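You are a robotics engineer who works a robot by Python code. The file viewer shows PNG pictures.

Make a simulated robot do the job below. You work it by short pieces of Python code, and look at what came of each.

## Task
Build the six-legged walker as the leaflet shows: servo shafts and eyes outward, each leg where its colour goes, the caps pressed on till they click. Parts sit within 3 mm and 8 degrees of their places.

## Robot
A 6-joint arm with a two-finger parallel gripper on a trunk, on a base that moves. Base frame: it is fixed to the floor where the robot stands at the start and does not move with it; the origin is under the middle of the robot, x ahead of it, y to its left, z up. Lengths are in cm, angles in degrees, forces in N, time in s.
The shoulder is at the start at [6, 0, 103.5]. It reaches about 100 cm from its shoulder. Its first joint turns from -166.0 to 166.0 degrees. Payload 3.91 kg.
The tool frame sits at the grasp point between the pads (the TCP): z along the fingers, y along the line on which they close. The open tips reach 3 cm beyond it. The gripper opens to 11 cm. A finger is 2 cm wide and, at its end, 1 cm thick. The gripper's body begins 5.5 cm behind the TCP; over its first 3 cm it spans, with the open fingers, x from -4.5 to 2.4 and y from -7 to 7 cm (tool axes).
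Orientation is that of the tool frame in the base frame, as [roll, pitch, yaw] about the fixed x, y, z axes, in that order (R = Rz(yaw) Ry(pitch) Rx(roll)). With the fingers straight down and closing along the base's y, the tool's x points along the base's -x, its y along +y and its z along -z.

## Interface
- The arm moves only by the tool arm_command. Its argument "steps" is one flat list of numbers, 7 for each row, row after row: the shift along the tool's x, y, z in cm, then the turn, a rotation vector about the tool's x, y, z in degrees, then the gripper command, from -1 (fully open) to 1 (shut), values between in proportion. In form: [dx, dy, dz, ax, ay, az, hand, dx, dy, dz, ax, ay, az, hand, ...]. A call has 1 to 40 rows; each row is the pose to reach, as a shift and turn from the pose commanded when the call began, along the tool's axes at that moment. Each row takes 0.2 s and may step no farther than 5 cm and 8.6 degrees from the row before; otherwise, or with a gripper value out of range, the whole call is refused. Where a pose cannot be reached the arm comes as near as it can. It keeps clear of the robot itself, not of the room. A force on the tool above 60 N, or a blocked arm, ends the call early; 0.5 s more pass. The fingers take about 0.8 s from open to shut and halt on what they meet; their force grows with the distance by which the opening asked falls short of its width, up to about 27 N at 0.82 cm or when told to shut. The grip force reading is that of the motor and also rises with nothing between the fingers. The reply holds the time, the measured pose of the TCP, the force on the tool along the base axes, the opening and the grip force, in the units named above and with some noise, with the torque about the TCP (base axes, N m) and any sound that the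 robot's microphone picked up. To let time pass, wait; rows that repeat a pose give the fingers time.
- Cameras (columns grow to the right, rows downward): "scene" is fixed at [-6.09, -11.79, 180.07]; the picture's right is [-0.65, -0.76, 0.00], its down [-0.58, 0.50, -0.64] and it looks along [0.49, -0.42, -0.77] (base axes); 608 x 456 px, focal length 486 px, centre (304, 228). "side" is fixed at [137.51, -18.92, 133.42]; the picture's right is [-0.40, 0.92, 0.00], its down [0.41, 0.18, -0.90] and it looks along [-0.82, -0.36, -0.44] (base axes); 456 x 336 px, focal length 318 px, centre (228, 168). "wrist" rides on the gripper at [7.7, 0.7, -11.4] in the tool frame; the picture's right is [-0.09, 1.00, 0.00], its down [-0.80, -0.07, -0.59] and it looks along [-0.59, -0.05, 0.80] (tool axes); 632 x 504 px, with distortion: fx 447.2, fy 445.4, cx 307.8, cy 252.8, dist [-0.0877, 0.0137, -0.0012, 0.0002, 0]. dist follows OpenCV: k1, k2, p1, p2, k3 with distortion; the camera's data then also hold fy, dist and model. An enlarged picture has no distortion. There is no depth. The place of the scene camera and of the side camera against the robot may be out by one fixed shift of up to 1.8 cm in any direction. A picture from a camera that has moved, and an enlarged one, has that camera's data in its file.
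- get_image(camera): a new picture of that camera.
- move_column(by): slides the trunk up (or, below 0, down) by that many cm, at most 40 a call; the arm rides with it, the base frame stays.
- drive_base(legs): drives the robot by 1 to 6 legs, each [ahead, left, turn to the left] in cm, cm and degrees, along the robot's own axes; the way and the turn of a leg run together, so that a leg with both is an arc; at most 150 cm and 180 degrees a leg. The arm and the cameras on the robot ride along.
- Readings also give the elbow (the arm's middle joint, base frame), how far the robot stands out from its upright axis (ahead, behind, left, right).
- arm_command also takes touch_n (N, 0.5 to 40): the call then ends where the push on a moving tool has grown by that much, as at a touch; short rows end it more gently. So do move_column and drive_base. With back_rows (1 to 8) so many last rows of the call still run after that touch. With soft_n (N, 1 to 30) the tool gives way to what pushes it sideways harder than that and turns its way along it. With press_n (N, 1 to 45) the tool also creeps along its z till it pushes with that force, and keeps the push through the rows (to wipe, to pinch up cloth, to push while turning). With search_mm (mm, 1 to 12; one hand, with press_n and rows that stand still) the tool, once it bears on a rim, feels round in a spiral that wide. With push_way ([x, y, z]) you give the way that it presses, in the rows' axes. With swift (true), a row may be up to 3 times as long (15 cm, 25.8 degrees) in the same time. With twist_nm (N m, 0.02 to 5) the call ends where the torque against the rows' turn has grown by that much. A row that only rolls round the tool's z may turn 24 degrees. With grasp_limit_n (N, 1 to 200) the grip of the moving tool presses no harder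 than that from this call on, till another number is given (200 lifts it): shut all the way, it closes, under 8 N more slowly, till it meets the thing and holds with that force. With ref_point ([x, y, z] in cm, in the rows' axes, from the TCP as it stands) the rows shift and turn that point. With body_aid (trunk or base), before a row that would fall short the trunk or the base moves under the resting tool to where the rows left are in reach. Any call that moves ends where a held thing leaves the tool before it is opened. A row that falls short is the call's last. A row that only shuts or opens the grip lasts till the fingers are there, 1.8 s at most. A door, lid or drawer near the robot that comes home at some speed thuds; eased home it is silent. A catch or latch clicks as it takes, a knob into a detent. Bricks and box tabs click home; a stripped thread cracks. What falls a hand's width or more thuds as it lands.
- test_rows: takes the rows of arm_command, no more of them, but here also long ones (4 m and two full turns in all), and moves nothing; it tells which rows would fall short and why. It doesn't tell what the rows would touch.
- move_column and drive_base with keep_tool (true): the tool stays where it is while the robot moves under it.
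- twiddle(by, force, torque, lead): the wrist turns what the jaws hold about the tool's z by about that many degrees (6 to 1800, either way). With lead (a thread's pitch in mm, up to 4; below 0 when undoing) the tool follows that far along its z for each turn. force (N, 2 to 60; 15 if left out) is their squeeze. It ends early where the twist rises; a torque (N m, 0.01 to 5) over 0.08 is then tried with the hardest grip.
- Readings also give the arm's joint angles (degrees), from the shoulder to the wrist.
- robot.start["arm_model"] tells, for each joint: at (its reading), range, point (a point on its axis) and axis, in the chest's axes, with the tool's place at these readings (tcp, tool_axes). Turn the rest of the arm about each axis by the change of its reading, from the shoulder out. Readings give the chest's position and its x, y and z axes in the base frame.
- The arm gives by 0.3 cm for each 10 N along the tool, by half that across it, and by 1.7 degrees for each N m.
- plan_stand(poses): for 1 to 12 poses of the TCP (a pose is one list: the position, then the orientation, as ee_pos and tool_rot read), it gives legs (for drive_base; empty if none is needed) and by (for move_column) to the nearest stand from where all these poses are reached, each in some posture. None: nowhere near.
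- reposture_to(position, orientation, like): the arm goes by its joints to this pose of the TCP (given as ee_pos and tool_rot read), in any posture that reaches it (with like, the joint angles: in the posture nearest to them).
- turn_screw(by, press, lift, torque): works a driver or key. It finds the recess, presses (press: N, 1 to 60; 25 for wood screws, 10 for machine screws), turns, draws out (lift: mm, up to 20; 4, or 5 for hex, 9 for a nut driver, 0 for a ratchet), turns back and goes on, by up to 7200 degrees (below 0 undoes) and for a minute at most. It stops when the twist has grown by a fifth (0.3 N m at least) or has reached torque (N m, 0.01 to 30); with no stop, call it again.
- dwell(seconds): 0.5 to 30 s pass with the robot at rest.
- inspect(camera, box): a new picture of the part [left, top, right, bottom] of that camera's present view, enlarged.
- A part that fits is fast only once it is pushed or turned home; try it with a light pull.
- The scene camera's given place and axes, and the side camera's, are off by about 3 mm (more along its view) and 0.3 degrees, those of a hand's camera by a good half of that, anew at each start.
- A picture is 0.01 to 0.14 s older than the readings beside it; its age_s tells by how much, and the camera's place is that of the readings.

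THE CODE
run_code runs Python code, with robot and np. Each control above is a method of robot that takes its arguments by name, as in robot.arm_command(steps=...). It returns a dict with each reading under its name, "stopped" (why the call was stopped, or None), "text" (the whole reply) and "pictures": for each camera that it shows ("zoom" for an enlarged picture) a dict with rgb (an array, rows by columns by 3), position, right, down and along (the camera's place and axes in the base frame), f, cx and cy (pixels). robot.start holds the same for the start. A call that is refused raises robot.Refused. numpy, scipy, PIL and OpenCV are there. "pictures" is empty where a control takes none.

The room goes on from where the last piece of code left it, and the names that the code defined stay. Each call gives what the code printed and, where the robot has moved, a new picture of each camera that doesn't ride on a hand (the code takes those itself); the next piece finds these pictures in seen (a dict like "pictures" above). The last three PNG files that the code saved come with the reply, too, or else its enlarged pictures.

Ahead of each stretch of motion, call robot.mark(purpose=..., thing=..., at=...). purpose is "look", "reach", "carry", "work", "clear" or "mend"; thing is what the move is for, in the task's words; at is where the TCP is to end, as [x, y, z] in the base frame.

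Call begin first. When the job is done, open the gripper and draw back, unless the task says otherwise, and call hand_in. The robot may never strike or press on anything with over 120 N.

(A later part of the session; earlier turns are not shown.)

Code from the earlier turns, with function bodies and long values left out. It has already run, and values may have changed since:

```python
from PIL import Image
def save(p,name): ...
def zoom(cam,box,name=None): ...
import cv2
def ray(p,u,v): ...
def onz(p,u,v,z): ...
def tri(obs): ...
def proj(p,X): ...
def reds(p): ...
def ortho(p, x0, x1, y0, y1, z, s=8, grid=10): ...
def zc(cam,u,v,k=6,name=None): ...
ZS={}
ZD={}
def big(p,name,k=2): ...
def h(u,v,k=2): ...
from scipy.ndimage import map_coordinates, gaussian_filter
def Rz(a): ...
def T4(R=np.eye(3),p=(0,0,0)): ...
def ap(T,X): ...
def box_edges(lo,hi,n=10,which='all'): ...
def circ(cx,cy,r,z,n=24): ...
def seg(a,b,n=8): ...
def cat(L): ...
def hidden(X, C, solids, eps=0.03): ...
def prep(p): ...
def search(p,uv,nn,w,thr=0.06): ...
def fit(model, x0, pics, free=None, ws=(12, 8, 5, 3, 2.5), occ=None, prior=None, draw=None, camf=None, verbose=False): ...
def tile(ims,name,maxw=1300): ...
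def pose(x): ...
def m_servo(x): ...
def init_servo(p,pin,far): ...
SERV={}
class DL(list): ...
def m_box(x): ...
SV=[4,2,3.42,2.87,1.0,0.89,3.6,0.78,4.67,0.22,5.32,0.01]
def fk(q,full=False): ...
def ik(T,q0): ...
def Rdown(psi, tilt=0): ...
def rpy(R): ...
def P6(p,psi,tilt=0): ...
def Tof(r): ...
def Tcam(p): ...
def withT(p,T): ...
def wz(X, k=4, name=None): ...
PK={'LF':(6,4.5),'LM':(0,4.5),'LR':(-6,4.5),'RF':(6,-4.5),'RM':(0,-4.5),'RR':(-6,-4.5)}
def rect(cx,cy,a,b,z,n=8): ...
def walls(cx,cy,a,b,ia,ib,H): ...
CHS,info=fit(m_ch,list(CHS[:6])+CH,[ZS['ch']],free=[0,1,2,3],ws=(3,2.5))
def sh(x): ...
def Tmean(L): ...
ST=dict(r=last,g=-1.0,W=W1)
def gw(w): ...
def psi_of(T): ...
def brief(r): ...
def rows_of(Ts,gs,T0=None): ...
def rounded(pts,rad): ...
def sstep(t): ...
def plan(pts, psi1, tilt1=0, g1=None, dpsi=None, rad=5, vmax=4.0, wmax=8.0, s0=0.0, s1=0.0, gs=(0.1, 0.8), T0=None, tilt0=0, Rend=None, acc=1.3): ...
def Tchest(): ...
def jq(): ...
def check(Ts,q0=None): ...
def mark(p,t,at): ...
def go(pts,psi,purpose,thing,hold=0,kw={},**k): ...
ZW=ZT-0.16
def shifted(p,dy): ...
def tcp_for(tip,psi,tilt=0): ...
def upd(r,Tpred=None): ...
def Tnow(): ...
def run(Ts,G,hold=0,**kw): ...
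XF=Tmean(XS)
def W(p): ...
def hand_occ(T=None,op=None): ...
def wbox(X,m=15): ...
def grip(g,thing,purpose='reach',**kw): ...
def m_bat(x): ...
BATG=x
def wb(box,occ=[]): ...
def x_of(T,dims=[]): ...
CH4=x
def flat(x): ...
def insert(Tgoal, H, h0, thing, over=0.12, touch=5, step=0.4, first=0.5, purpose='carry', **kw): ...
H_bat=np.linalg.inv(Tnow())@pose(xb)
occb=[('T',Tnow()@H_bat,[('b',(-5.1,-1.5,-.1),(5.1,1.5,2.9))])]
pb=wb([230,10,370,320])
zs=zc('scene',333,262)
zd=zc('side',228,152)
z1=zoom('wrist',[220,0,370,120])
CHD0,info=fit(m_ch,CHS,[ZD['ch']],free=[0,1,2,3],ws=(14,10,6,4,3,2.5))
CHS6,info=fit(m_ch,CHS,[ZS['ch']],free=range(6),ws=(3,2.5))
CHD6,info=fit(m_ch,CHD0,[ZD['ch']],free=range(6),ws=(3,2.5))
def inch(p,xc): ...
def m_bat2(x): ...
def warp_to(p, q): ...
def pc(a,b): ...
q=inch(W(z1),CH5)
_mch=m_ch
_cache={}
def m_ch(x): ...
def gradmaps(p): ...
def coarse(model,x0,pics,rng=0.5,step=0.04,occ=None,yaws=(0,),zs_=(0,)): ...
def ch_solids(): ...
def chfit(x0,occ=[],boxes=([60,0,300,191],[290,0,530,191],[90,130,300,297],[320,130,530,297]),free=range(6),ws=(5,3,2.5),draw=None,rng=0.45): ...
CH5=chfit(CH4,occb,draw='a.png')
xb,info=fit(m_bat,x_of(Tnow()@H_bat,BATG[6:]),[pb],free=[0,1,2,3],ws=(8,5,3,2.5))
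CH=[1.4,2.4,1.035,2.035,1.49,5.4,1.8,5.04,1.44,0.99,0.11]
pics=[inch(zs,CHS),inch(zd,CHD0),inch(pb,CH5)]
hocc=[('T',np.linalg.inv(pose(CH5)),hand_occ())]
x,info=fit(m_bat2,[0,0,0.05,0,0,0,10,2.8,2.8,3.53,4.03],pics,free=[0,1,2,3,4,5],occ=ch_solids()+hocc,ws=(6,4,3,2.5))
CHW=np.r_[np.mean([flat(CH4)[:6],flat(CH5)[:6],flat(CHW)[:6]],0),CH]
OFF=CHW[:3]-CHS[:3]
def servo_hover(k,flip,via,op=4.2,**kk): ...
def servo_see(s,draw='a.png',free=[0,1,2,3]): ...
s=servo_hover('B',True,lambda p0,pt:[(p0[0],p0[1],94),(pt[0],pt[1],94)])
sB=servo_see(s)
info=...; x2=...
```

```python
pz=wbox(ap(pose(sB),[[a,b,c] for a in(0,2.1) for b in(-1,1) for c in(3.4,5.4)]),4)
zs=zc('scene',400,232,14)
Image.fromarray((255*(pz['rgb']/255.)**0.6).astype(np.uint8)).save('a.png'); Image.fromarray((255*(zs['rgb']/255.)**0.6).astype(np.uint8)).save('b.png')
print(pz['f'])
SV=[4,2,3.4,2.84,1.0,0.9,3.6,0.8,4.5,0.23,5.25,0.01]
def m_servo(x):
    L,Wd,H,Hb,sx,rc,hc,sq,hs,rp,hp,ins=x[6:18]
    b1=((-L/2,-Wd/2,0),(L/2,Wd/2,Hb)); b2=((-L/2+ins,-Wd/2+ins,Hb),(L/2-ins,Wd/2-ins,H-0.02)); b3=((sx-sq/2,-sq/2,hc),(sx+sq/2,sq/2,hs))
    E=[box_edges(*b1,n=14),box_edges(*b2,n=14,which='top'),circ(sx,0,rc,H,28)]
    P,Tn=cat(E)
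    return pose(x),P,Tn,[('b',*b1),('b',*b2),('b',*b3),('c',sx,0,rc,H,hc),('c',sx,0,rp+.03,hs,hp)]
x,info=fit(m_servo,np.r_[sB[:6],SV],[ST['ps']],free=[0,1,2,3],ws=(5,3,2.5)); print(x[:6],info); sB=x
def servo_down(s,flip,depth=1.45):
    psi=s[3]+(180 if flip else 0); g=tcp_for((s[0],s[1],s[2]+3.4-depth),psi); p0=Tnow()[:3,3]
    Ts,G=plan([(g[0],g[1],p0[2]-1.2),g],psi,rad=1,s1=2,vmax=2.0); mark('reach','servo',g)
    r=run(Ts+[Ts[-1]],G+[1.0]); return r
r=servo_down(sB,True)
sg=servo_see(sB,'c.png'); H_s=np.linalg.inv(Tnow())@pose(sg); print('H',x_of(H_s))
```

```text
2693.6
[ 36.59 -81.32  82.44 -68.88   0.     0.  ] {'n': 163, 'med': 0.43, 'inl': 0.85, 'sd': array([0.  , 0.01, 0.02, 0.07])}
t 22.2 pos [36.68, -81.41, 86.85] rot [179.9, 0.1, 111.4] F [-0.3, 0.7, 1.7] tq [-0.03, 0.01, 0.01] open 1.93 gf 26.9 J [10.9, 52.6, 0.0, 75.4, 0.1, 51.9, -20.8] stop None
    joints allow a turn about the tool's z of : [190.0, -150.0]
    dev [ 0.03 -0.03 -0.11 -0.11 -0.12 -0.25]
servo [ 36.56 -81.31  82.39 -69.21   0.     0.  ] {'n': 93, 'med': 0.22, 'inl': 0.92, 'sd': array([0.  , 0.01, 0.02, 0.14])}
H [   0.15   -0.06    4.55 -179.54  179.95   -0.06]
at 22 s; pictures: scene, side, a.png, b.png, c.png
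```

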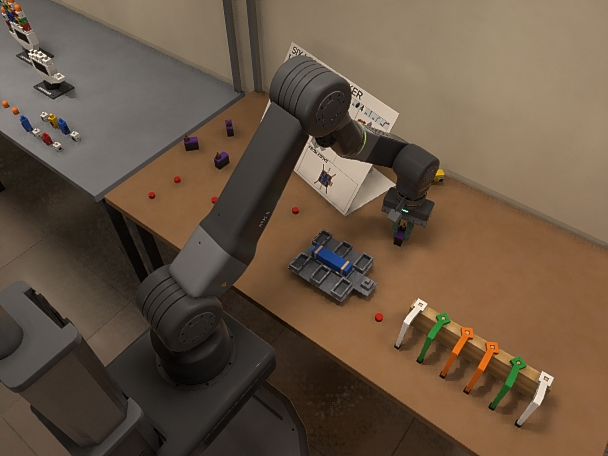

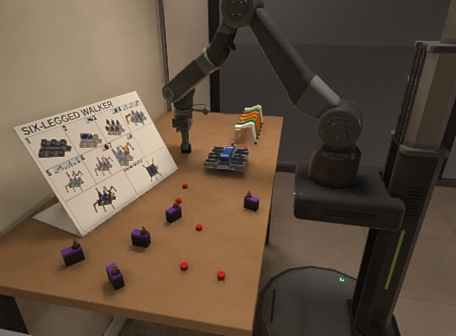

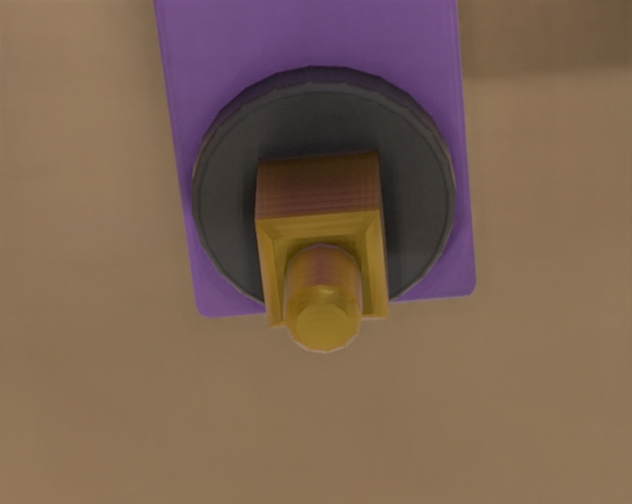

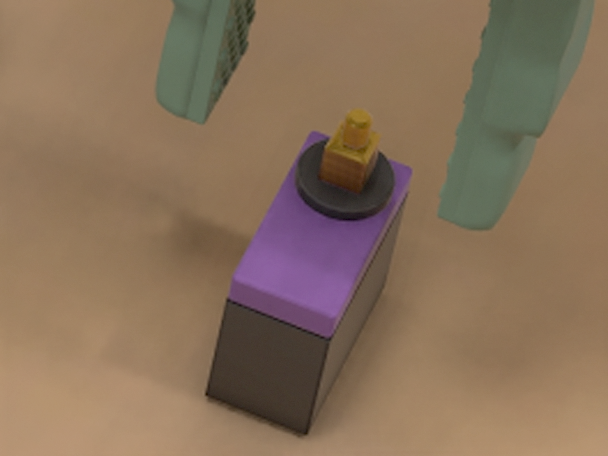

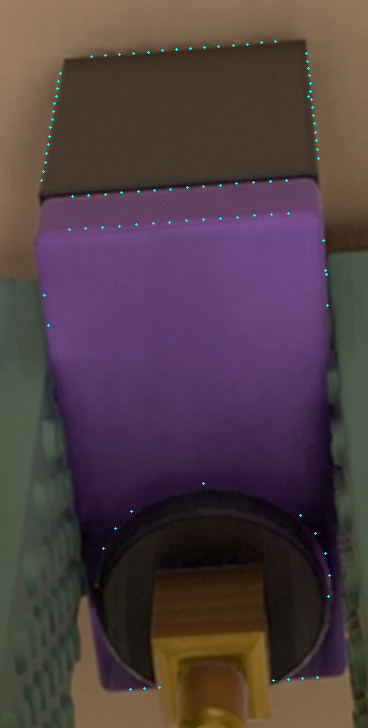

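```python
SV[4]=1.04; SV[5]=0.89
PLACED=[('b',(-5.05,-1.45,0),(5.05,1.45,2.9))]   # solids on the chassis, chassis frame
def T_pocket(k): cx,cy=PK[k]; return T4(Rz(90 if cy>0 else -90),(cx,cy,0))
def servo_solids(): return [('b',(-2.05,-1.05,-0.05),(2.05,1.05,3.65)),('b',(0.55,-.47,3.6),(1.5,.47,5.4))]
def servo_carry(k,H,zc_,via=None,**kk):
    Tt=pose(CHW)@T4(np.eye(3),(0,0,2.05))@T_pocket(k)@np.linalg.inv(H); p0=Tnow()[:3,3]; pt=Tt[:3,3]
    pts=[(p0[0],p0[1],zc_)]+(via or [])+[(pt[0],pt[1],zc_),pt]
    kk.setdefault('rad',3); kk.setdefault('s0',2); kk.setdefault('s1',1.5)
    return go(pts,psi_of(Tt),'carry','servo',Rend=Tt[:3,:3],**kk)
def autoboxes(T,pts,nmax=6,size=(200,160)):
    uv=proj(W(ST['W']),ap(T,pts)); ok=(uv[:,0]>0)&(uv[:,0]<632)&(uv[:,1]>0)&(uv[:,1]<305); uv=uv[ok]
    lo=np.maximum(uv.min(0)-10,0);hi=np.minimum(uv.max(0)+10,[632,315]); nx=int(np.ceil((hi[0]-lo[0])/size[0]));ny=int(np.ceil((hi[1]-lo[1])/size[1])); B=[]
    for i in range(nx):
        for j in range(ny):
            b=[lo[0]+i*(hi[0]-lo[0])/nx,lo[1]+j*(hi[1]-lo[1])/ny,lo[0]+(i+1)*(hi[0]-lo[0])/nx,lo[1]+(j+1)*(hi[1]-lo[1])/ny]
            n=((uv[:,0]>b[0])&(uv[:,0]<b[2])&(uv[:,1]>b[1])&(uv[:,1]<b[3])).sum()
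            if n>5: B.append((n,b))
    return [b for n,b in sorted(B,key=lambda t:-t[0])[:nmax]]
def ch_see(extra=[],draw='a.png',x0=None,rng=0.45):
    x0=CHW if x0 is None else x0
    occ=[('T',pose(x0),PLACED)]+extra; T,P,_,sol=m_ch(x0); C=W(ST['W'])['position']; Pw=ap(T,P)
    vis=~hidden(Pw,C,occ+hand_occ()+[('T',T,sol)])
    return chfit(x0,occ,boxes=autoboxes(T,P[vis]),draw=draw,rng=rng)
def servo_held(H,draw=None,occ=None):
    x=x_of(Tnow()@H,SV); p=wbox(ap(pose(x),[[a,b,c] for a in(-2.2,2.2) for b in(-1.2,1.2) for c in(0,5.4)]),8)
    x,info=fit(m_servo,x,[p],free=[0,1,2,3],ws=(10,6,3,2.5),draw=draw,occ=occ); H2=np.linalg.inv(Tnow())@pose(x); print('held',x_of(H2),info['n'],info['med'],info['inl']); return H2
def rel(xc,k,H): return x_of(np.linalg.inv(pose(xc)@T_pocket(k))@Tnow()@H)
r=servo_carry('LF',H_s,93.5)
H_s=servo_held(H_s,'b.png'); xc=ch_see([('T',Tnow()@H_s,servo_solids())]); print('rel',rel(xc,'LF',H_s))
```

```text
rows 9 ik err 0.0 q end [ 11.  36. 100.   0.  44. -12.] min [ 11.  34.  75.   0.  44. -21.] max [ 11.  52. 100.   0.  58. -12.]
t 24.4 pos [36.36, -67.49, 91.49] rot [179.8, 0.0, 102.8] F [-0.6, 0.0, -1.1] tq [0.03, -0.01, 0.01] open 1.92 gf 27.1 J [11.2, 35.5, 0.0, 100.2, 0.2, 44.3, -12.6] stop None
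    joints allow a turn about the tool's z of : [180.0, -160.0]
    dev [ 0.13 -0.09 -0.03 -0.12  0.06 -0.21]
held [   0.16   -0.07    4.51 -179.45  179.95   -0.06] 100 0.42 0.89
chassis [  40.92  -61.6    84.96 -167.94    0.02    0.11] {'n': 388, 'med': 0.26, 'inl': 0.95, 'sd': array([0.  , 0.  , 0.01, 0.02, 0.05, 0.04])}
rel [ 0.05  0.19  2.1   0.05 -0.06  0.05]
at 24 s; pictures: scene, side, b.png, a.png
```

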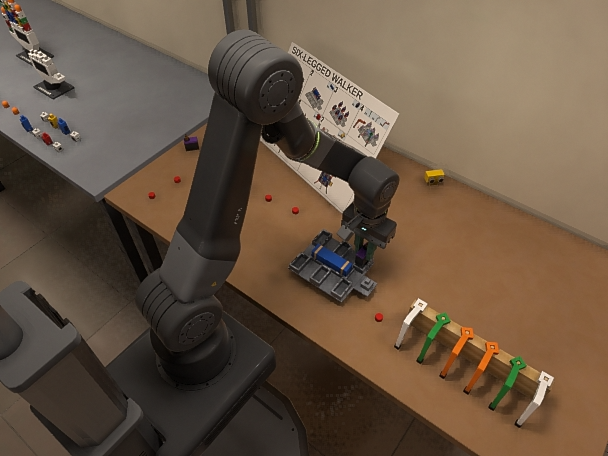

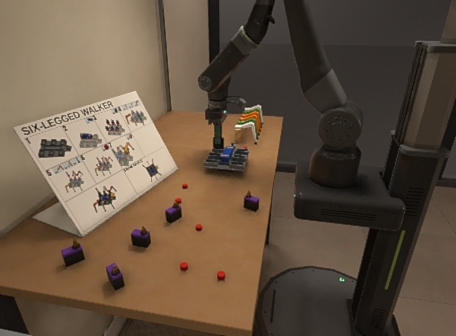

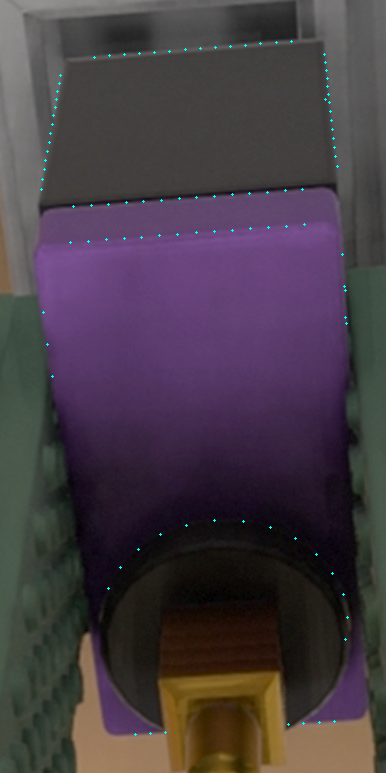

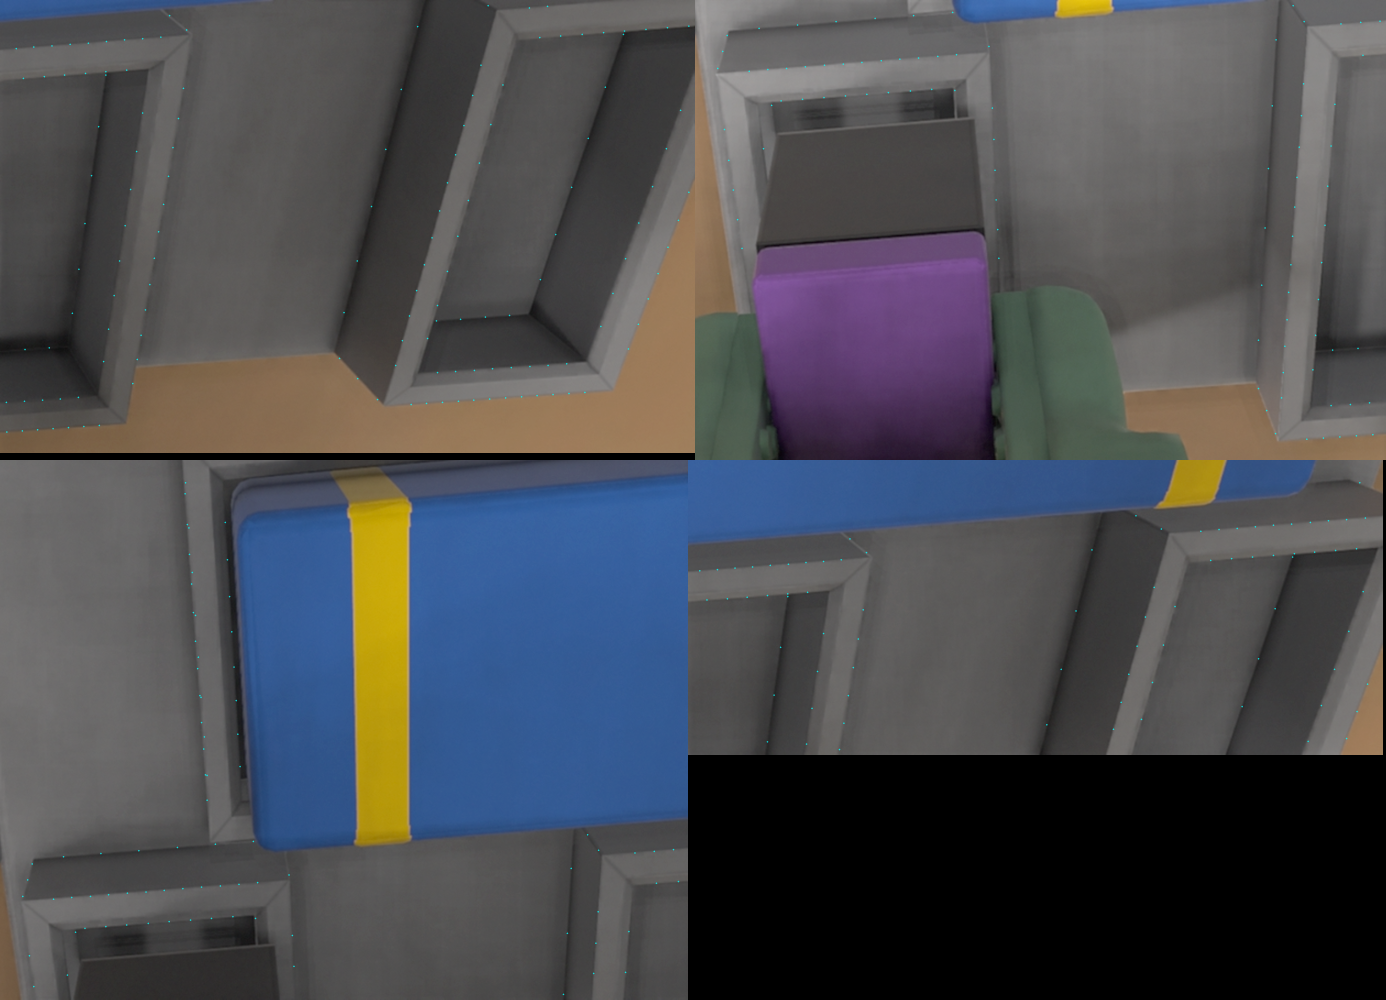

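```python
pbb=wbox(ap(pose(xc),[[a,b,c] for a in(-5.2,5.2) for b in(-1.5,1.5) for c in(1,3)]),5)
x,info=fit(m_bat2,[0,0,0.05,0,0,0,10,2.8,2.8,3.53,4.03],[inch(pbb,xc)],free=[0,1,2,3,4,5],occ=ch_solids(),ws=(8,6,4,3,2.5)); print('battery',x[:6],info)
r=insert(pose(flat(xc))@T_pocket('LF'),H_s,2.1,'servo',over=0.2,first=0.4,touch=7)
H_s=servo_held(H_s); xc=ch_see([('T',Tnow()@H_s,servo_solids())],draw=None); print('rel',rel(xc,'LF',H_s))
save(ST['W'],'a.png')
```

```text
battery [-0.05  0.1   0.18  0.18  2.25  0.82] {'n': 123, 'med': 0.37, 'inl': 0.91, 'sd': array([0.02, 0.02, 0.02, 0.09, 0.34, 0.28])}
t 26.5 pos [36.02, -67.37, 89.58] rot [-179.9, 0.2, 102.7] F [2.1, -0.1, 0.7] tq [-0.02, -0.09, -0.02] open 1.92 gf 26.8 J [11.4, 37.7, 0.0, 101.2, -0.1, 40.8, -12.5] stop stopped in row 7: the force on the tool changed by as much as was asked; the commanded pose now lies on the row's line, as far along as the tool got
    joints allow a turn about the tool's z of : [180.0, -160.0]
    stopped in row 7 : the force on the tool changed by as much as was asked; the commanded pose now lies on the row's line, as far along as the tool got
held [   0.17   -0.06    4.5  -179.4   179.95   -0.06] 87 0.31 0.9
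chassis [  40.94  -61.59   84.94 -167.81    0.      0.19] {'n': 280, 'med': 0.27, 'inl': 0.95, 'sd': array([0.  , 0.  , 0.01, 0.02, 0.05, 0.05])}
rel [-0.04 -0.04  0.18 -0.05 -0.34 -0.18]
at 27 s; pictures: scene, side, a.png
```

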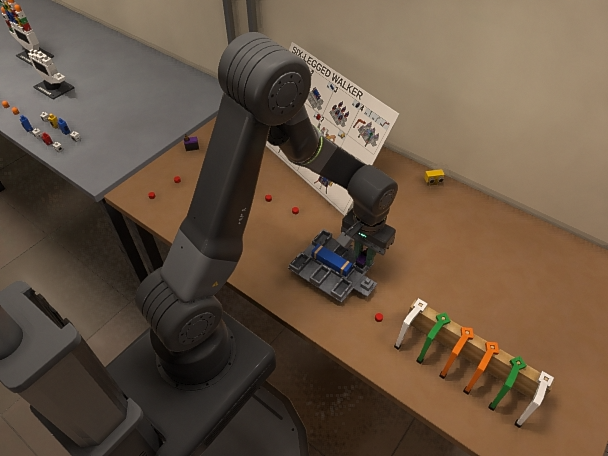

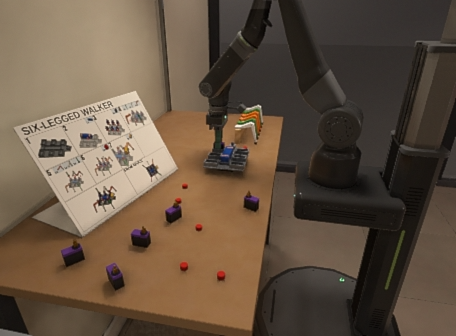

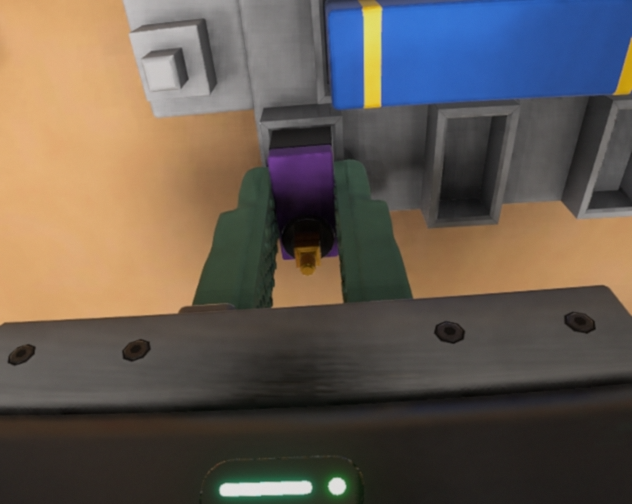

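```python
def press(F,thing,n=3,**kw):
    mark('work',thing,Tnow()[:3,3]); return run([Tnow()]*n,[ST['g']]*n,press_n=F,**kw)
r=press(14,'servo',n=4); print(r['text'])
H_s=servo_held(H_s); xc=ch_see([('T',Tnow()@H_s,servo_solids())],draw=None); print('rel',rel(xc,'LF',H_s))
zd=zc('side',228,152); zs=zc('scene',333,262)
x,info=fit(m_ch,np.r_[CHD6[:6],CH],[zd],free=range(6),ws=(4,3,2.5)); print(x[:6]-CHD6[:6],info)
tile([zs['rgb'],zd['rgb']],'b.png')
```

```text
t 27.5 pos [36.02, -67.38, 89.57] rot [-179.9, 0.2, 102.7] F [2.7, 1.4, 12.2] tq [0.1, -0.08, -0.06] open 1.92 gf 27.2 J [11.4, 37.9, 0.0, 101.0, -0.1, 40.9, -12.6] stop None
    mean force : [2.94, 1.1, 11.55]
    joints allow a turn about the tool's z of : [180.0, -160.0]
time_s: 27.5
ee_pos: [36.02, -67.38, 89.57]
tool_rot: [-179.9, 0.2, 102.7]
ft_force: [2.7, 1.4, 12.2]
mean force: [2.94, 1.1, 11.55]
torque: [0.1, -0.08, -0.06]
opening: 1.92
grasp_force: 27.2
joint angles: [11.4, 37.9, 0.0, 101.0, -0.1, 40.9, -12.6]
elbow: [42.58, -47.35, 140.48]
joints allow a turn about the tool's z of: [180.0, -160.0]
trunk travel left (down, up): [-45.0, 9.0]
robot x, y, heading: [41.52, -19.16, -78.6]
stands out: [52.9, 28.0, 28.0, 28.0]
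chest position: [41.37, -19.03, 103.55]
chest axes: [[0.199, -0.98, -0.0003], [0.98, 0.199, -0.0001], [0.0002, -0.0003, 1.0]]
held [   0.17   -0.05    4.49 -179.53  179.95   -0.06] 88 0.29 0.89
chassis [  40.93  -61.59   84.94 -167.8    -0.02    0.19] {'n': 280, 'med': 0.26, 'inl': 0.94, 'sd': array([0.  , 0.  , 0.01, 0.02, 0.05, 0.05])}
rel [-0.04 -0.03  0.17  0.07 -0.32 -0.2 ]
[-0.02 -0.01 -0.01 -0.03  0.04  0.12] {'n': 581, 'med': 0.27, 'inl': 0.87, 'sd': array([0.07, 0.03, 0.03, 0.05, 0.06, 0.07])}
at 28 s; pictures: scene, side, b.png
```

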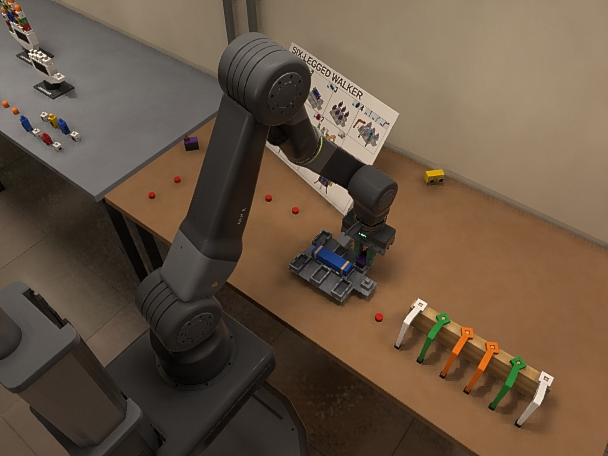

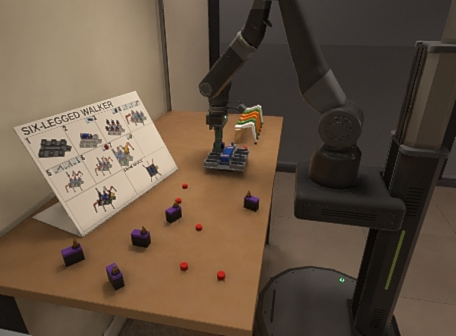

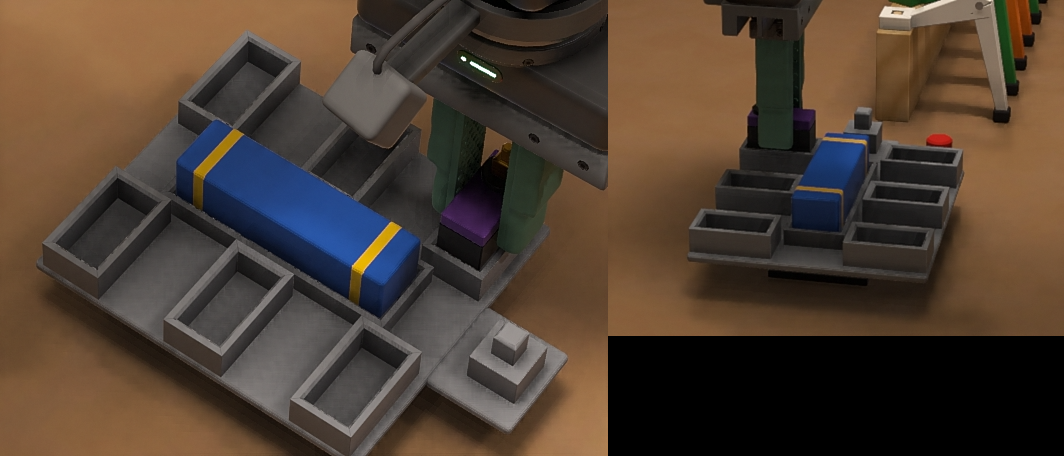

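```python
def release(w,thing):
    r=ST['r']; F=np.array(r.get('mean force',r['ft_force']),float); T=Tnow()
    d=np.array([0.015*F[0],0.015*F[1],0.03*max(F[2]+0.5,0)])*(1 if np.linalg.norm(F)>3 else 0)
    Tc=T.copy(); Tc[:3,3]-=d; ST['T']=Tc
    mark('clear',thing,T[:3,3])
    if np.linalg.norm(d)>0.08: return run([T,T],[ST['g'],gw(w)])
    return run([T],[gw(w)])
r=release(3.6,'servo')
H2=servo_held(H_s,'a.png'); xc=ch_see([('T',Tnow()@H_s,servo_solids())],draw=None); print('rel',rel(xc,'LF',H2))
zd=zc('side',220,150,10); zs=zc('scene',362,255,12); tile([zs['rgb'],zd['rgb']],'b.png')
```

```text
t 28.6 pos [36.08, -67.25, 89.43] rot [-179.9, 0.2, 102.7] F [0.4, -0.3, 0.3] tq [0.01, 0.0, 0.03] open 3.66 gf 0.0 J [11.4, 37.9, 0.0, 101.2, -0.1, 40.7, -12.5] stop None
    joints allow a turn about the tool's z of : [180.0, -160.0]
    dev [-0.    0.02 -0.16  0.06  0.05  0.1 ]
held [   0.3    -0.03    4.35 -179.87  179.95   -0.06] 98 0.42 0.89
chassis [  40.96  -61.63   85.02 -167.84   -0.03    0.14] {'n': 271, 'med': 0.23, 'inl': 0.94, 'sd': array([0.  , 0.  , 0.01, 0.02, 0.05, 0.04])}
rel [-0.22 -0.04  0.16  0.39 -0.3  -0.18]
at 29 s; pictures: scene, side, a.png, b.png
```

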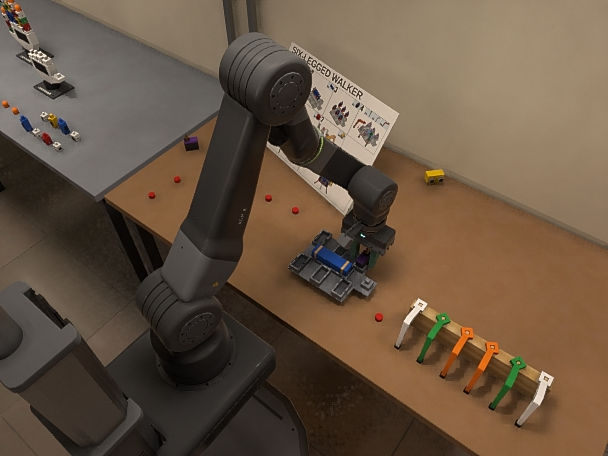

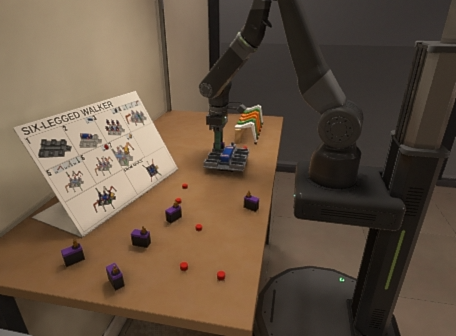

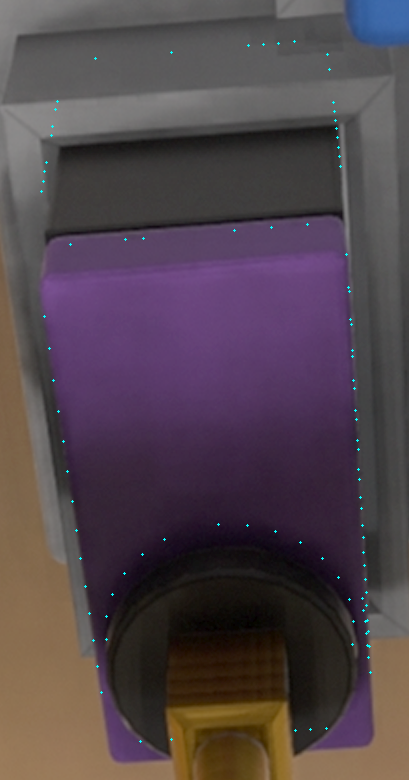

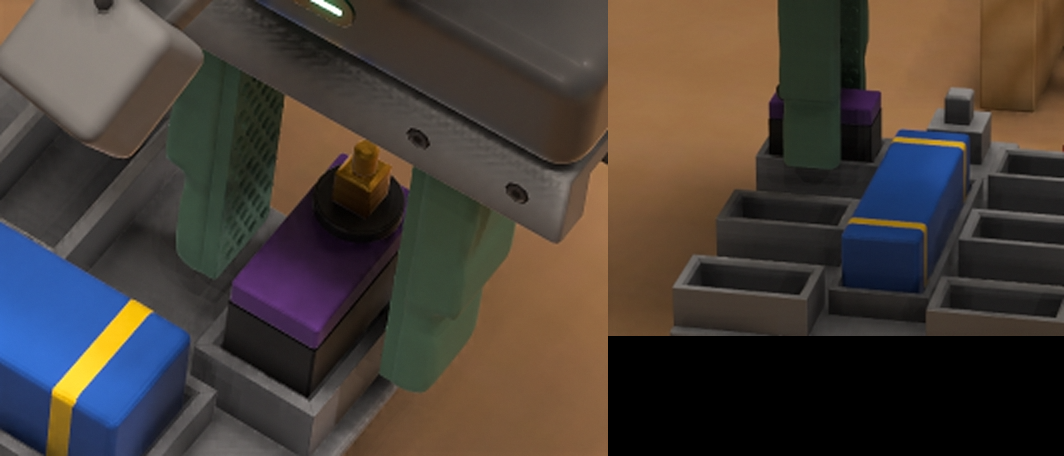

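```python
CHS=np.r_[CHS6[:6],CH]; CHD=np.r_[CHD6[:6],CH]
CHS,info=fit(m_ch,CHS,[ZS['ch']],free=range(6),ws=(3,2.5)); print(CHS[:6],info['med'])
CHD,info=fit(m_ch,CHD,[ZD['ch']],free=range(6),ws=(3,2.5)); print(CHD[:6],info['med'])
pw=wbox(ap(Tnow()@H_s,[[a,b,c] for a in(-2.2,2.2) for b in(-1.2,1.2) for c in(0,5.4)]),8)
hocc=[('T',np.linalg.inv(pose(xc)),hand_occ())]
for nm,pics in dict(wrist=[inch(pw,xc)],fixed=[inch(zs,CHS),inch(zd,CHD)],all=[inch(pw,xc),inch(zs,CHS),inch(zd,CHD)]).items():
    x0=coarse(m_servo,x_of(T_pocket('LF'),SV),pics,rng=0.09,step=0.03,zs_=np.arange(-.1,.3,.03),occ=ch_solids()+hocc+PLACED)
    x,info=fit(m_servo,x0,pics,free=[0,1,2,3],occ=ch_solids()+hocc+PLACED,ws=(4,3,2.5),draw='a.png'); print(nm,x0[:4],x[:4],info)
```

```text
[  41.    -60.61   85.21 -167.83   -0.07   -0.23] 0.09
[  41.31  -61.16   85.2  -167.77    0.18   -0.02] 0.27
wrist [ 6.03  4.47  0.14 90.  ] [ 6.02  4.45  0.17 90.41] {'n': 119, 'med': 0.33, 'inl': 0.92, 'sd': array([0.  , 0.01, 0.02, 0.08])}
fixed [ 6.03  4.5   0.11 90.  ] [ 6.03  4.48  0.13 90.65] {'n': 159, 'med': 0.27, 'inl': 0.87, 'sd': array([0.01, 0.01, 0.01, 0.15])}
all [ 6.03  4.47  0.14 90.  ] [ 6.02  4.47  0.13 90.4 ] {'n': 279, 'med': 0.5, 'inl': 0.84, 'sd': array([0.  , 0.  , 0.01, 0.09])}
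at 29 s; pictures: a.png
```

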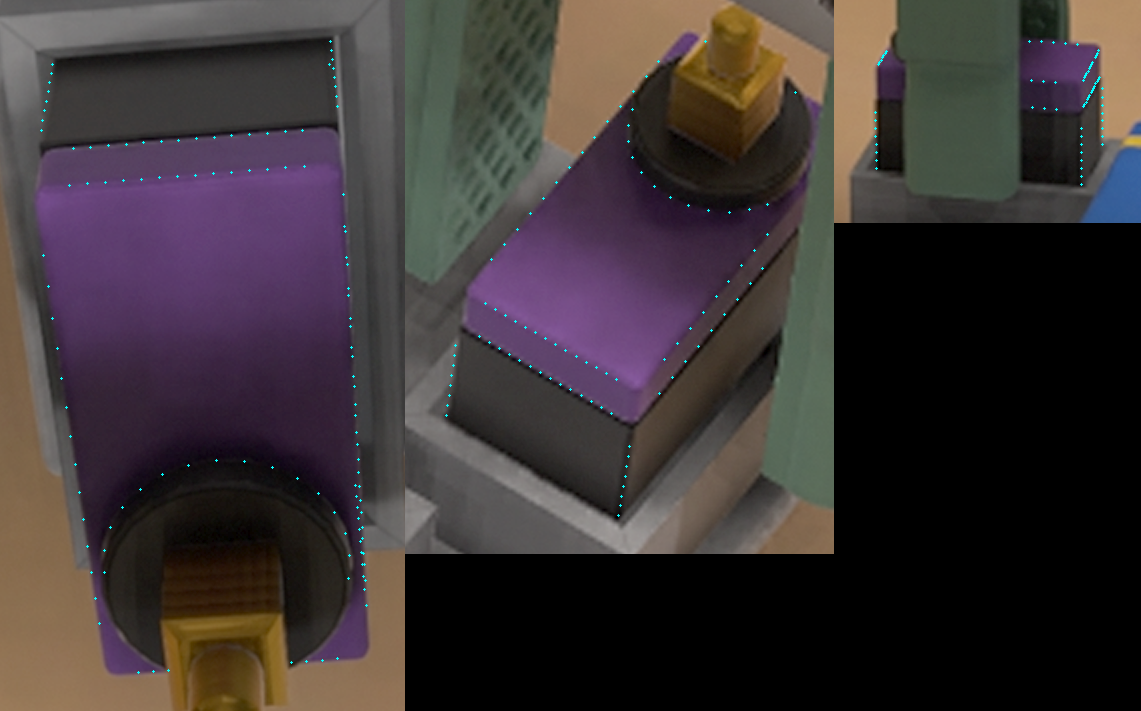

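```python
ZW=82.36
def placed_servo(k): PLACED.append(('T',T4(np.eye(3),(0,0,0.13))@T_pocket(k),servo_solids()))
placed_servo('LF')
def servo_held(H,draw=None,occ=None):
    x=x_of(Tnow()@H,SV); p=wbox(ap(pose(x),[[a,b,c] for a in(-2.2,2.2) for b in(-1.2,1.2) for c in(0,5.4)]),8)
    x=coarse(m_servo,x,[p],rng=0.15,step=0.03,zs_=(-.06,0,.06),occ=occ)
    x,info=fit(m_servo,x,[p],free=[0,1,2,3],ws=(5,3,2.5),draw=draw,occ=occ); H2=np.linalg.inv(Tnow())@pose(x); print('held',x_of(H2),info['n'],info['med'],info['inl']); return H2
s=servo_hover('A',True,lambda p0,pt:[(p0[0],p0[1],95.5),(pt[0],pt[1],95.0)],s0=4)
sv=servo_see(s); print(sv[:4]-s[:4])
```

```text
rows 14 ik err 0.0 q end [-50.  25. 123.  -0.  32.  73.] min [-50.  18. 100.  -0.  32. -12.] max [ 11.  37. 123.  -0.  48.  73.]
t 32.7 pos [64.2, -44.13, 90.83] rot [180.0, 0.1, 78.9] F [-0.7, 0.2, -0.5] tq [-0.02, -0.02, -0.03] open 4.2 gf 0.1 J [-49.8, 24.7, 0.0, 123.6, -0.2, 31.6, 72.5] stop None
    joints allow a turn about the tool's z of : [100.0, -240.0]
    dev [-0.   -0.   -0.23 -0.04 -0.13 -0.17]
servo [  64.14  -44.     82.31 -101.17    0.      0.  ] {'n': 149, 'med': 0.4, 'inl': 0.95, 'sd': array([0.  , 0.01, 0.02, 0.08])}
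[-0.04  0.02 -0.05  0.09]
at 33 s; pictures: scene, side, a.png
```

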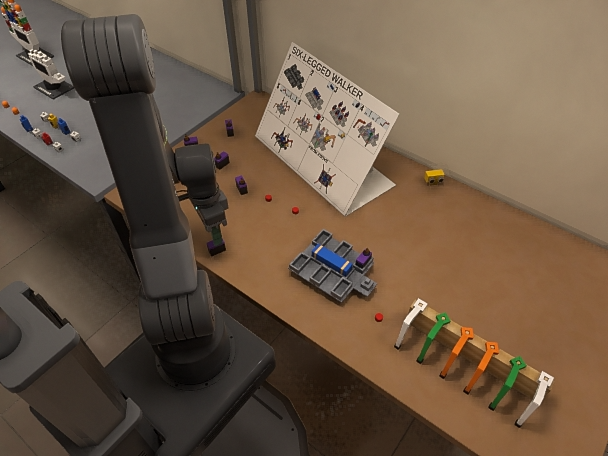

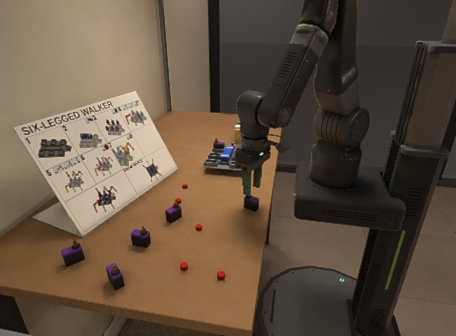

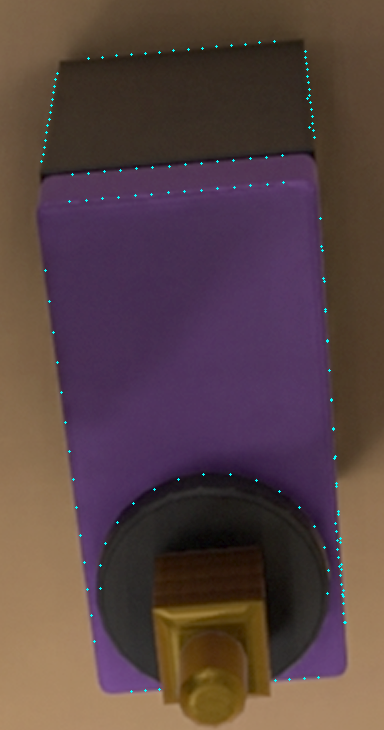

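```python
def servo_pick(sv,flip,depth=1.25):
    r=servo_down(sv,flip,depth)
    if not 1.7<r['opening']<2.1: raise Exception('grip')
    sg=servo_see(sv,None); H=np.linalg.inv(Tnow())@pose(sg); print('H',x_of(H)); return H
def servo_over(k,H,zc_,**kk):
    r=servo_carry(k,H,zc_,**kk)
    H=servo_held(H,'b.png'); xc=ch_see([('T',Tnow()@H,servo_solids())]); d=rel(xc,k,H); print('rel',d); return H,xc,d
H_s=servo_pick(sv,True)
H_s,xc,d=servo_over('LM',H_s,95.0)
```

```text
t 35.0 pos [64.17, -44.09, 87.04] rot [-179.6, 0.1, 78.7] F [0.6, 0.4, 0.4] tq [0.01, 0.02, 0.01] open 1.96 gf 26.7 J [-49.9, 31.9, 0.0, 124.8, -0.3, 23.7, 73.0] stop None
    joints allow a turn about the tool's z of : [100.0, -240.0]
    dev [-0.02  0.02  0.01  0.4  -0.04  0.2 ]
servo [  64.08  -44.1    82.36 -101.62    0.      0.  ] {'n': 99, 'med': 0.34, 'inl': 0.94, 'sd': array([0.  , 0.01, 0.02, 0.14])}
H [  -0.02   -0.04    4.7  -179.65 -179.8    -0.02]
rows 13 ik err 0.0 q end [  3.  34. 103.  -0.  43.  -4.] min [-50.  18. 103.  -0.  26.  -4.] max [  3.  34. 124.  -0.  47.  72.]
t 38.6 pos [41.98, -66.02, 91.74] rot [-179.9, -0.1, 102.8] F [-0.5, 0.9, -0.3] tq [0.01, -0.02, 0.0] open 1.96 gf 26.9 J [3.0, 33.8, 0.0, 103.2, -0.1, 43.0, -4.1] stop None
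    joints allow a turn about the tool's z of : [170.0, -170.0]
    dev [-0.   -0.06 -0.02 -0.11  0.05 -0.31]
held [  -0.01   -0.04    4.66 -179.74 -179.8    -0.02] 99 0.41 0.93
chassis [  40.95  -61.44   84.96 -167.93    0.09    0.05] {'n': 196, 'med': 0.28, 'inl': 0.95, 'sd': array([0.  , 0.  , 0.01, 0.02, 0.07, 0.05])}
rel [0.17 0.07 2.09 0.28 0.01 0.12]
at 39 s; pictures: scene, side, b.png, a.png
```

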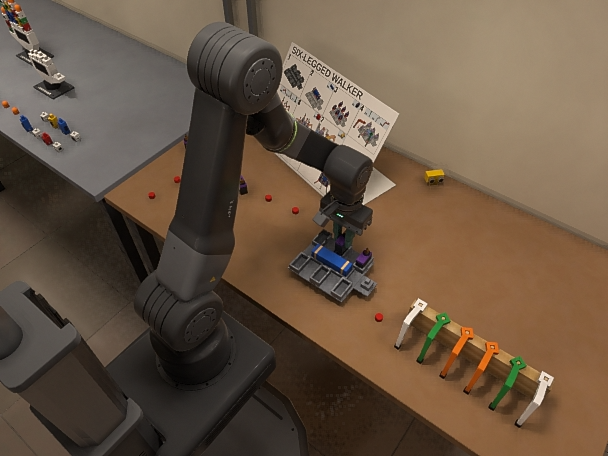

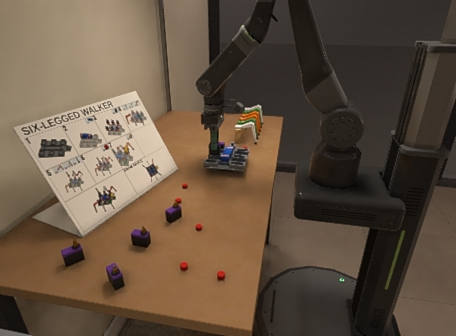

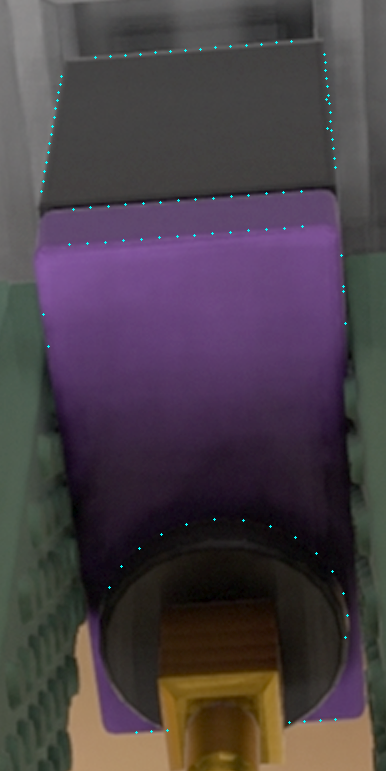

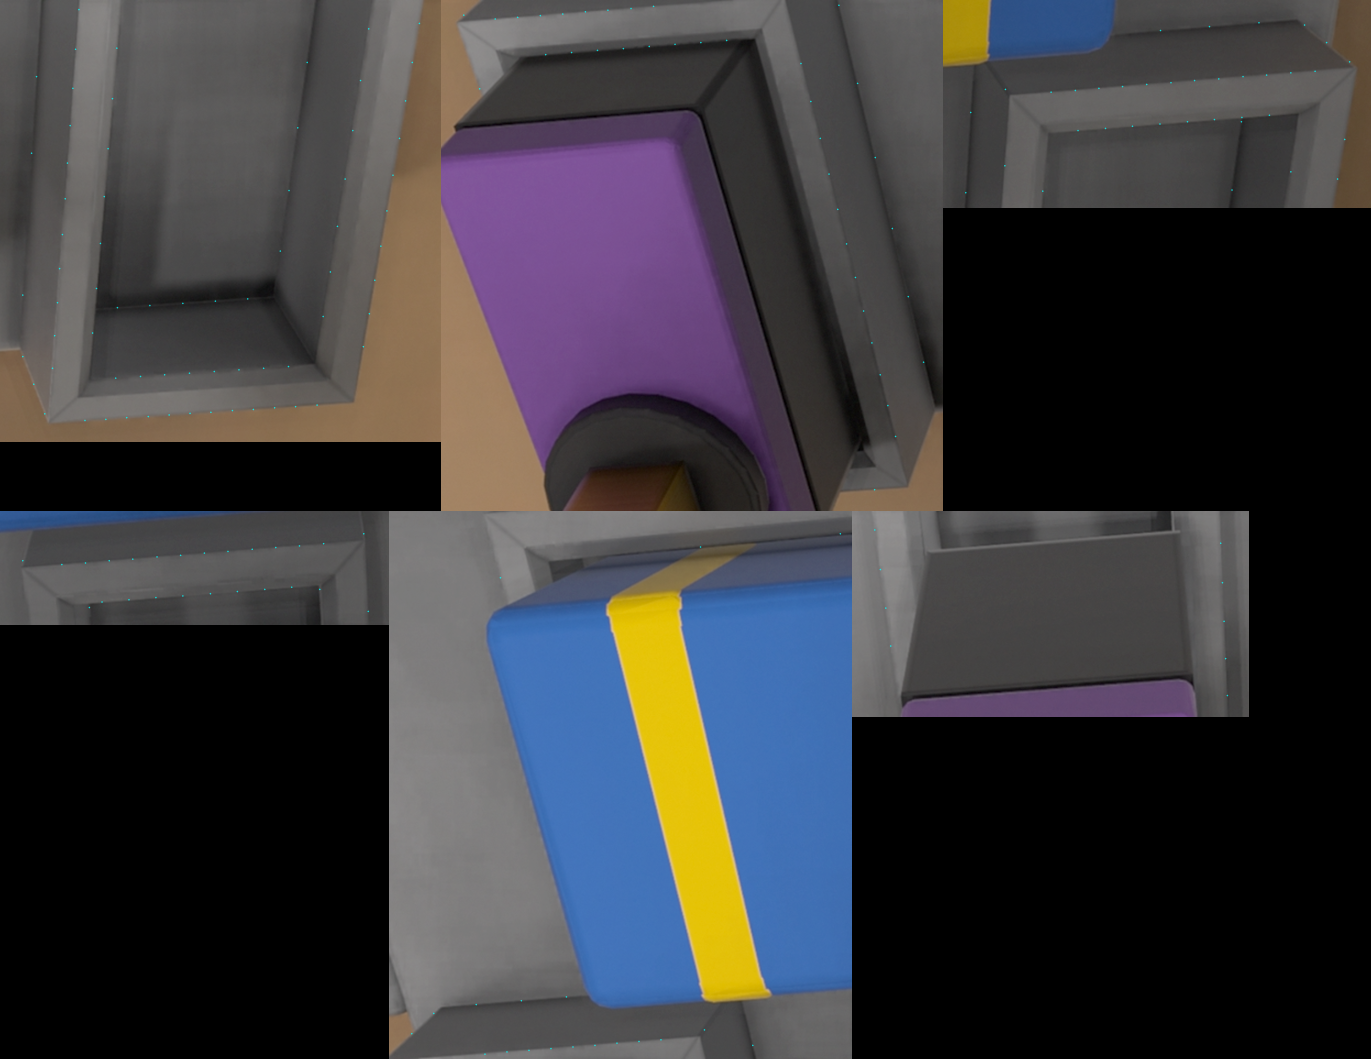

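```python
def servo_in(k,H,xc,d,touch=7):
    r=insert(pose(flat(xc))@T_pocket(k),H,d[2],'servo',over=0.2,first=0.4,touch=touch)
    return servo_check(k,H,xc)
def servo_check(k,H,xc):
    occ=[('T',pose(xc),ch_solids())]
    H=servo_held(H,occ=occ); xc=ch_see([('T',Tnow()@H,servo_solids())],draw=None); d=rel(xc,k,H); print('rel',d); return H,xc,d
H_s,xc,d=servo_in('LM',H_s,xc,d)
if d[2]<0.4:
    r=press(26,'servo',n=6)
    H_s,xc,d=servo_check('LM',H_s,xc)
save(ST['W'],'a.png')
```

```text
t 40.7 pos [42.05, -65.94, 89.77] rot [-180.0, 0.1, 102.2] F [-0.1, -1.4, -0.7] tq [-0.07, 0.0, 0.01] open 1.96 gf 27.2 J [3.2, 36.1, 0.0, 104.2, -0.1, 39.6, -3.8] stop stopped in row 7: the force on the tool changed by as much as was asked; the commanded pose now lies on the row's line, as far along as the tool got
    joints allow a turn about the tool's z of : [170.0, -170.0]
    stopped in row 7 : the force on the tool changed by as much as was asked; the commanded pose now lies on the row's line, as far along as the tool got
held [  -0.01   -0.05    4.65 -179.29 -179.8    -0.02] 75 0.37 0.96
chassis [  40.98  -61.58   84.91 -167.83    0.09    0.16] {'n': 194, 'med': 0.3, 'inl': 0.92, 'sd': array([0.  , 0.  , 0.01, 0.02, 0.06, 0.04])}
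rel [-0.04  0.01  0.16 -0.64  0.01  0.08]
t 42.1 pos [42.05, -65.93, 89.75] rot [-179.9, 0.2, 102.1] F [0.9, -0.1, 26.0] tq [0.03, 0.03, 0.01] open 1.96 gf 26.6 J [3.1, 36.3, 0.0, 104.2, -0.2, 39.4, -3.7] stop None
    mean force : [0.3, -0.54, 21.55]
    joints allow a turn about the tool's z of : [170.0, -170.0]
held [  -0.01   -0.05    4.65 -179.65 -179.8    -0.02] 73 0.24 0.92
chassis [  40.95  -61.58   84.99 -167.93    0.02    0.18] {'n': 202, 'med': 0.26, 'inl': 0.93, 'sd': array([0.  , 0.  , 0.01, 0.01, 0.06, 0.04])}
rel [-0.04  0.02  0.14 -0.27 -0.05 -0.13]
at 42 s; pictures: scene, side, a.png
```

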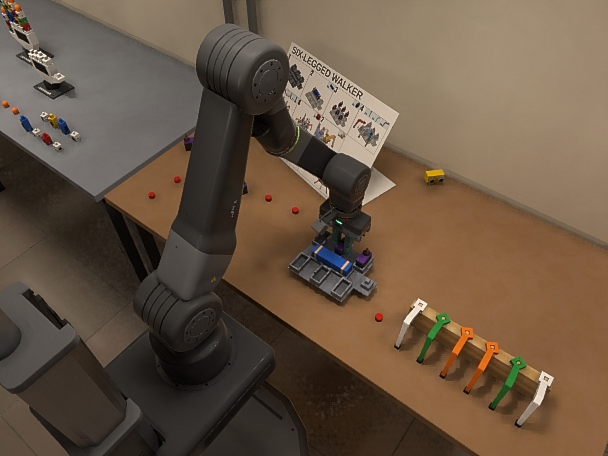

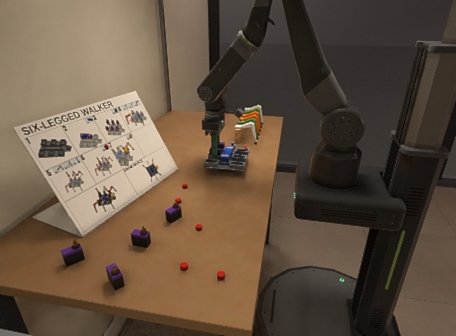

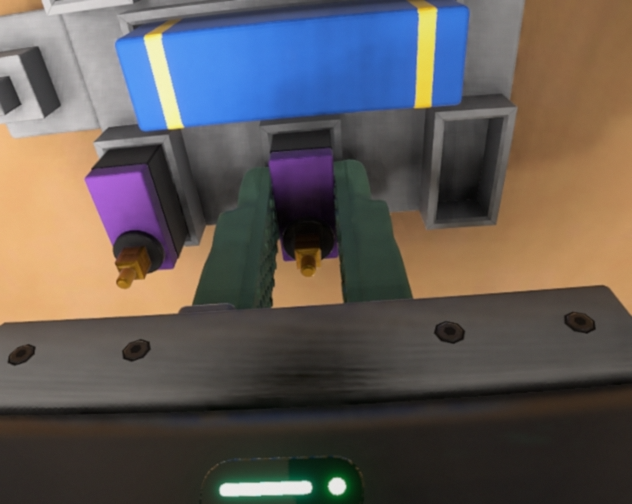

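```python
def release(w,thing,c=0.034):
    r=ST['r']; F=np.array(r['ft_force'],float); T=Tnow()
    d=np.array([0.015*F[0],0.015*F[1],c*max(F[2]+0.5,0)])*(1 if np.linalg.norm(F)>3.5 else 0)
    Tc=T.copy(); Tc[:3,3]-=d; ST['T']=Tc
    mark('clear',thing,T[:3,3])
    if np.linalg.norm(d)>0.15: return run([T,T],[ST['g'],gw(w)])
    return run([T],[gw(w)])
r=release(3.6,'servo'); placed_servo('LM')
s=servo_hover('C',True,lambda p0,pt:[(p0[0],p0[1],95.5),(pt[0],pt[1],95.0)],s0=4)
sv=servo_see(s); print(sv[:4]-s[:4])
```

```text
t 42.8 pos [41.88, -65.63, 89.76] rot [-179.9, 0.1, 102.1] F [0.4, -0.1, 0.0] tq [-0.01, 0.07, -0.01] open 3.61 gf 0.0 J [3.1, 36.0, 0.0, 104.5, -0.2, 39.3, -3.7] stop None
    joints allow a turn about the tool's z of : [170.0, -170.0]
    dev [-0.09  0.19 -0.02 -0.    0.08  0.  ]
rows 19 ik err 0.0 q end [-40.  43.  87.  -0.  50. 157.] min [-40.  29.  86.  -0.  41.  -4.] max [  3.  43. 104.  -0.  54. 157.]
t 47.8 pos [77.42, -61.25, 90.98] rot [-179.9, 0.4, -16.2] F [-0.2, -1.0, -0.2] tq [-0.04, 0.01, -0.05] open 4.24 gf 0.1 J [-39.7, 42.9, 0.0, 86.9, -0.1, 50.7, 157.5] stop None
    joints allow a turn about the tool's z of : [10.0, -330.0]
    dev [-0.05  0.08 -0.06  0.05 -0.43  0.19]
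servo [ 77.63 -61.45  82.41 164.41   0.     0.  ] {'n': 145, 'med': 0.24, 'inl': 0.94, 'sd': array([0.01, 0.  , 0.02, 0.07])}
[ 0.07 -0.1   0.05  0.42]
at 48 s; pictures: scene, side, a.png
```

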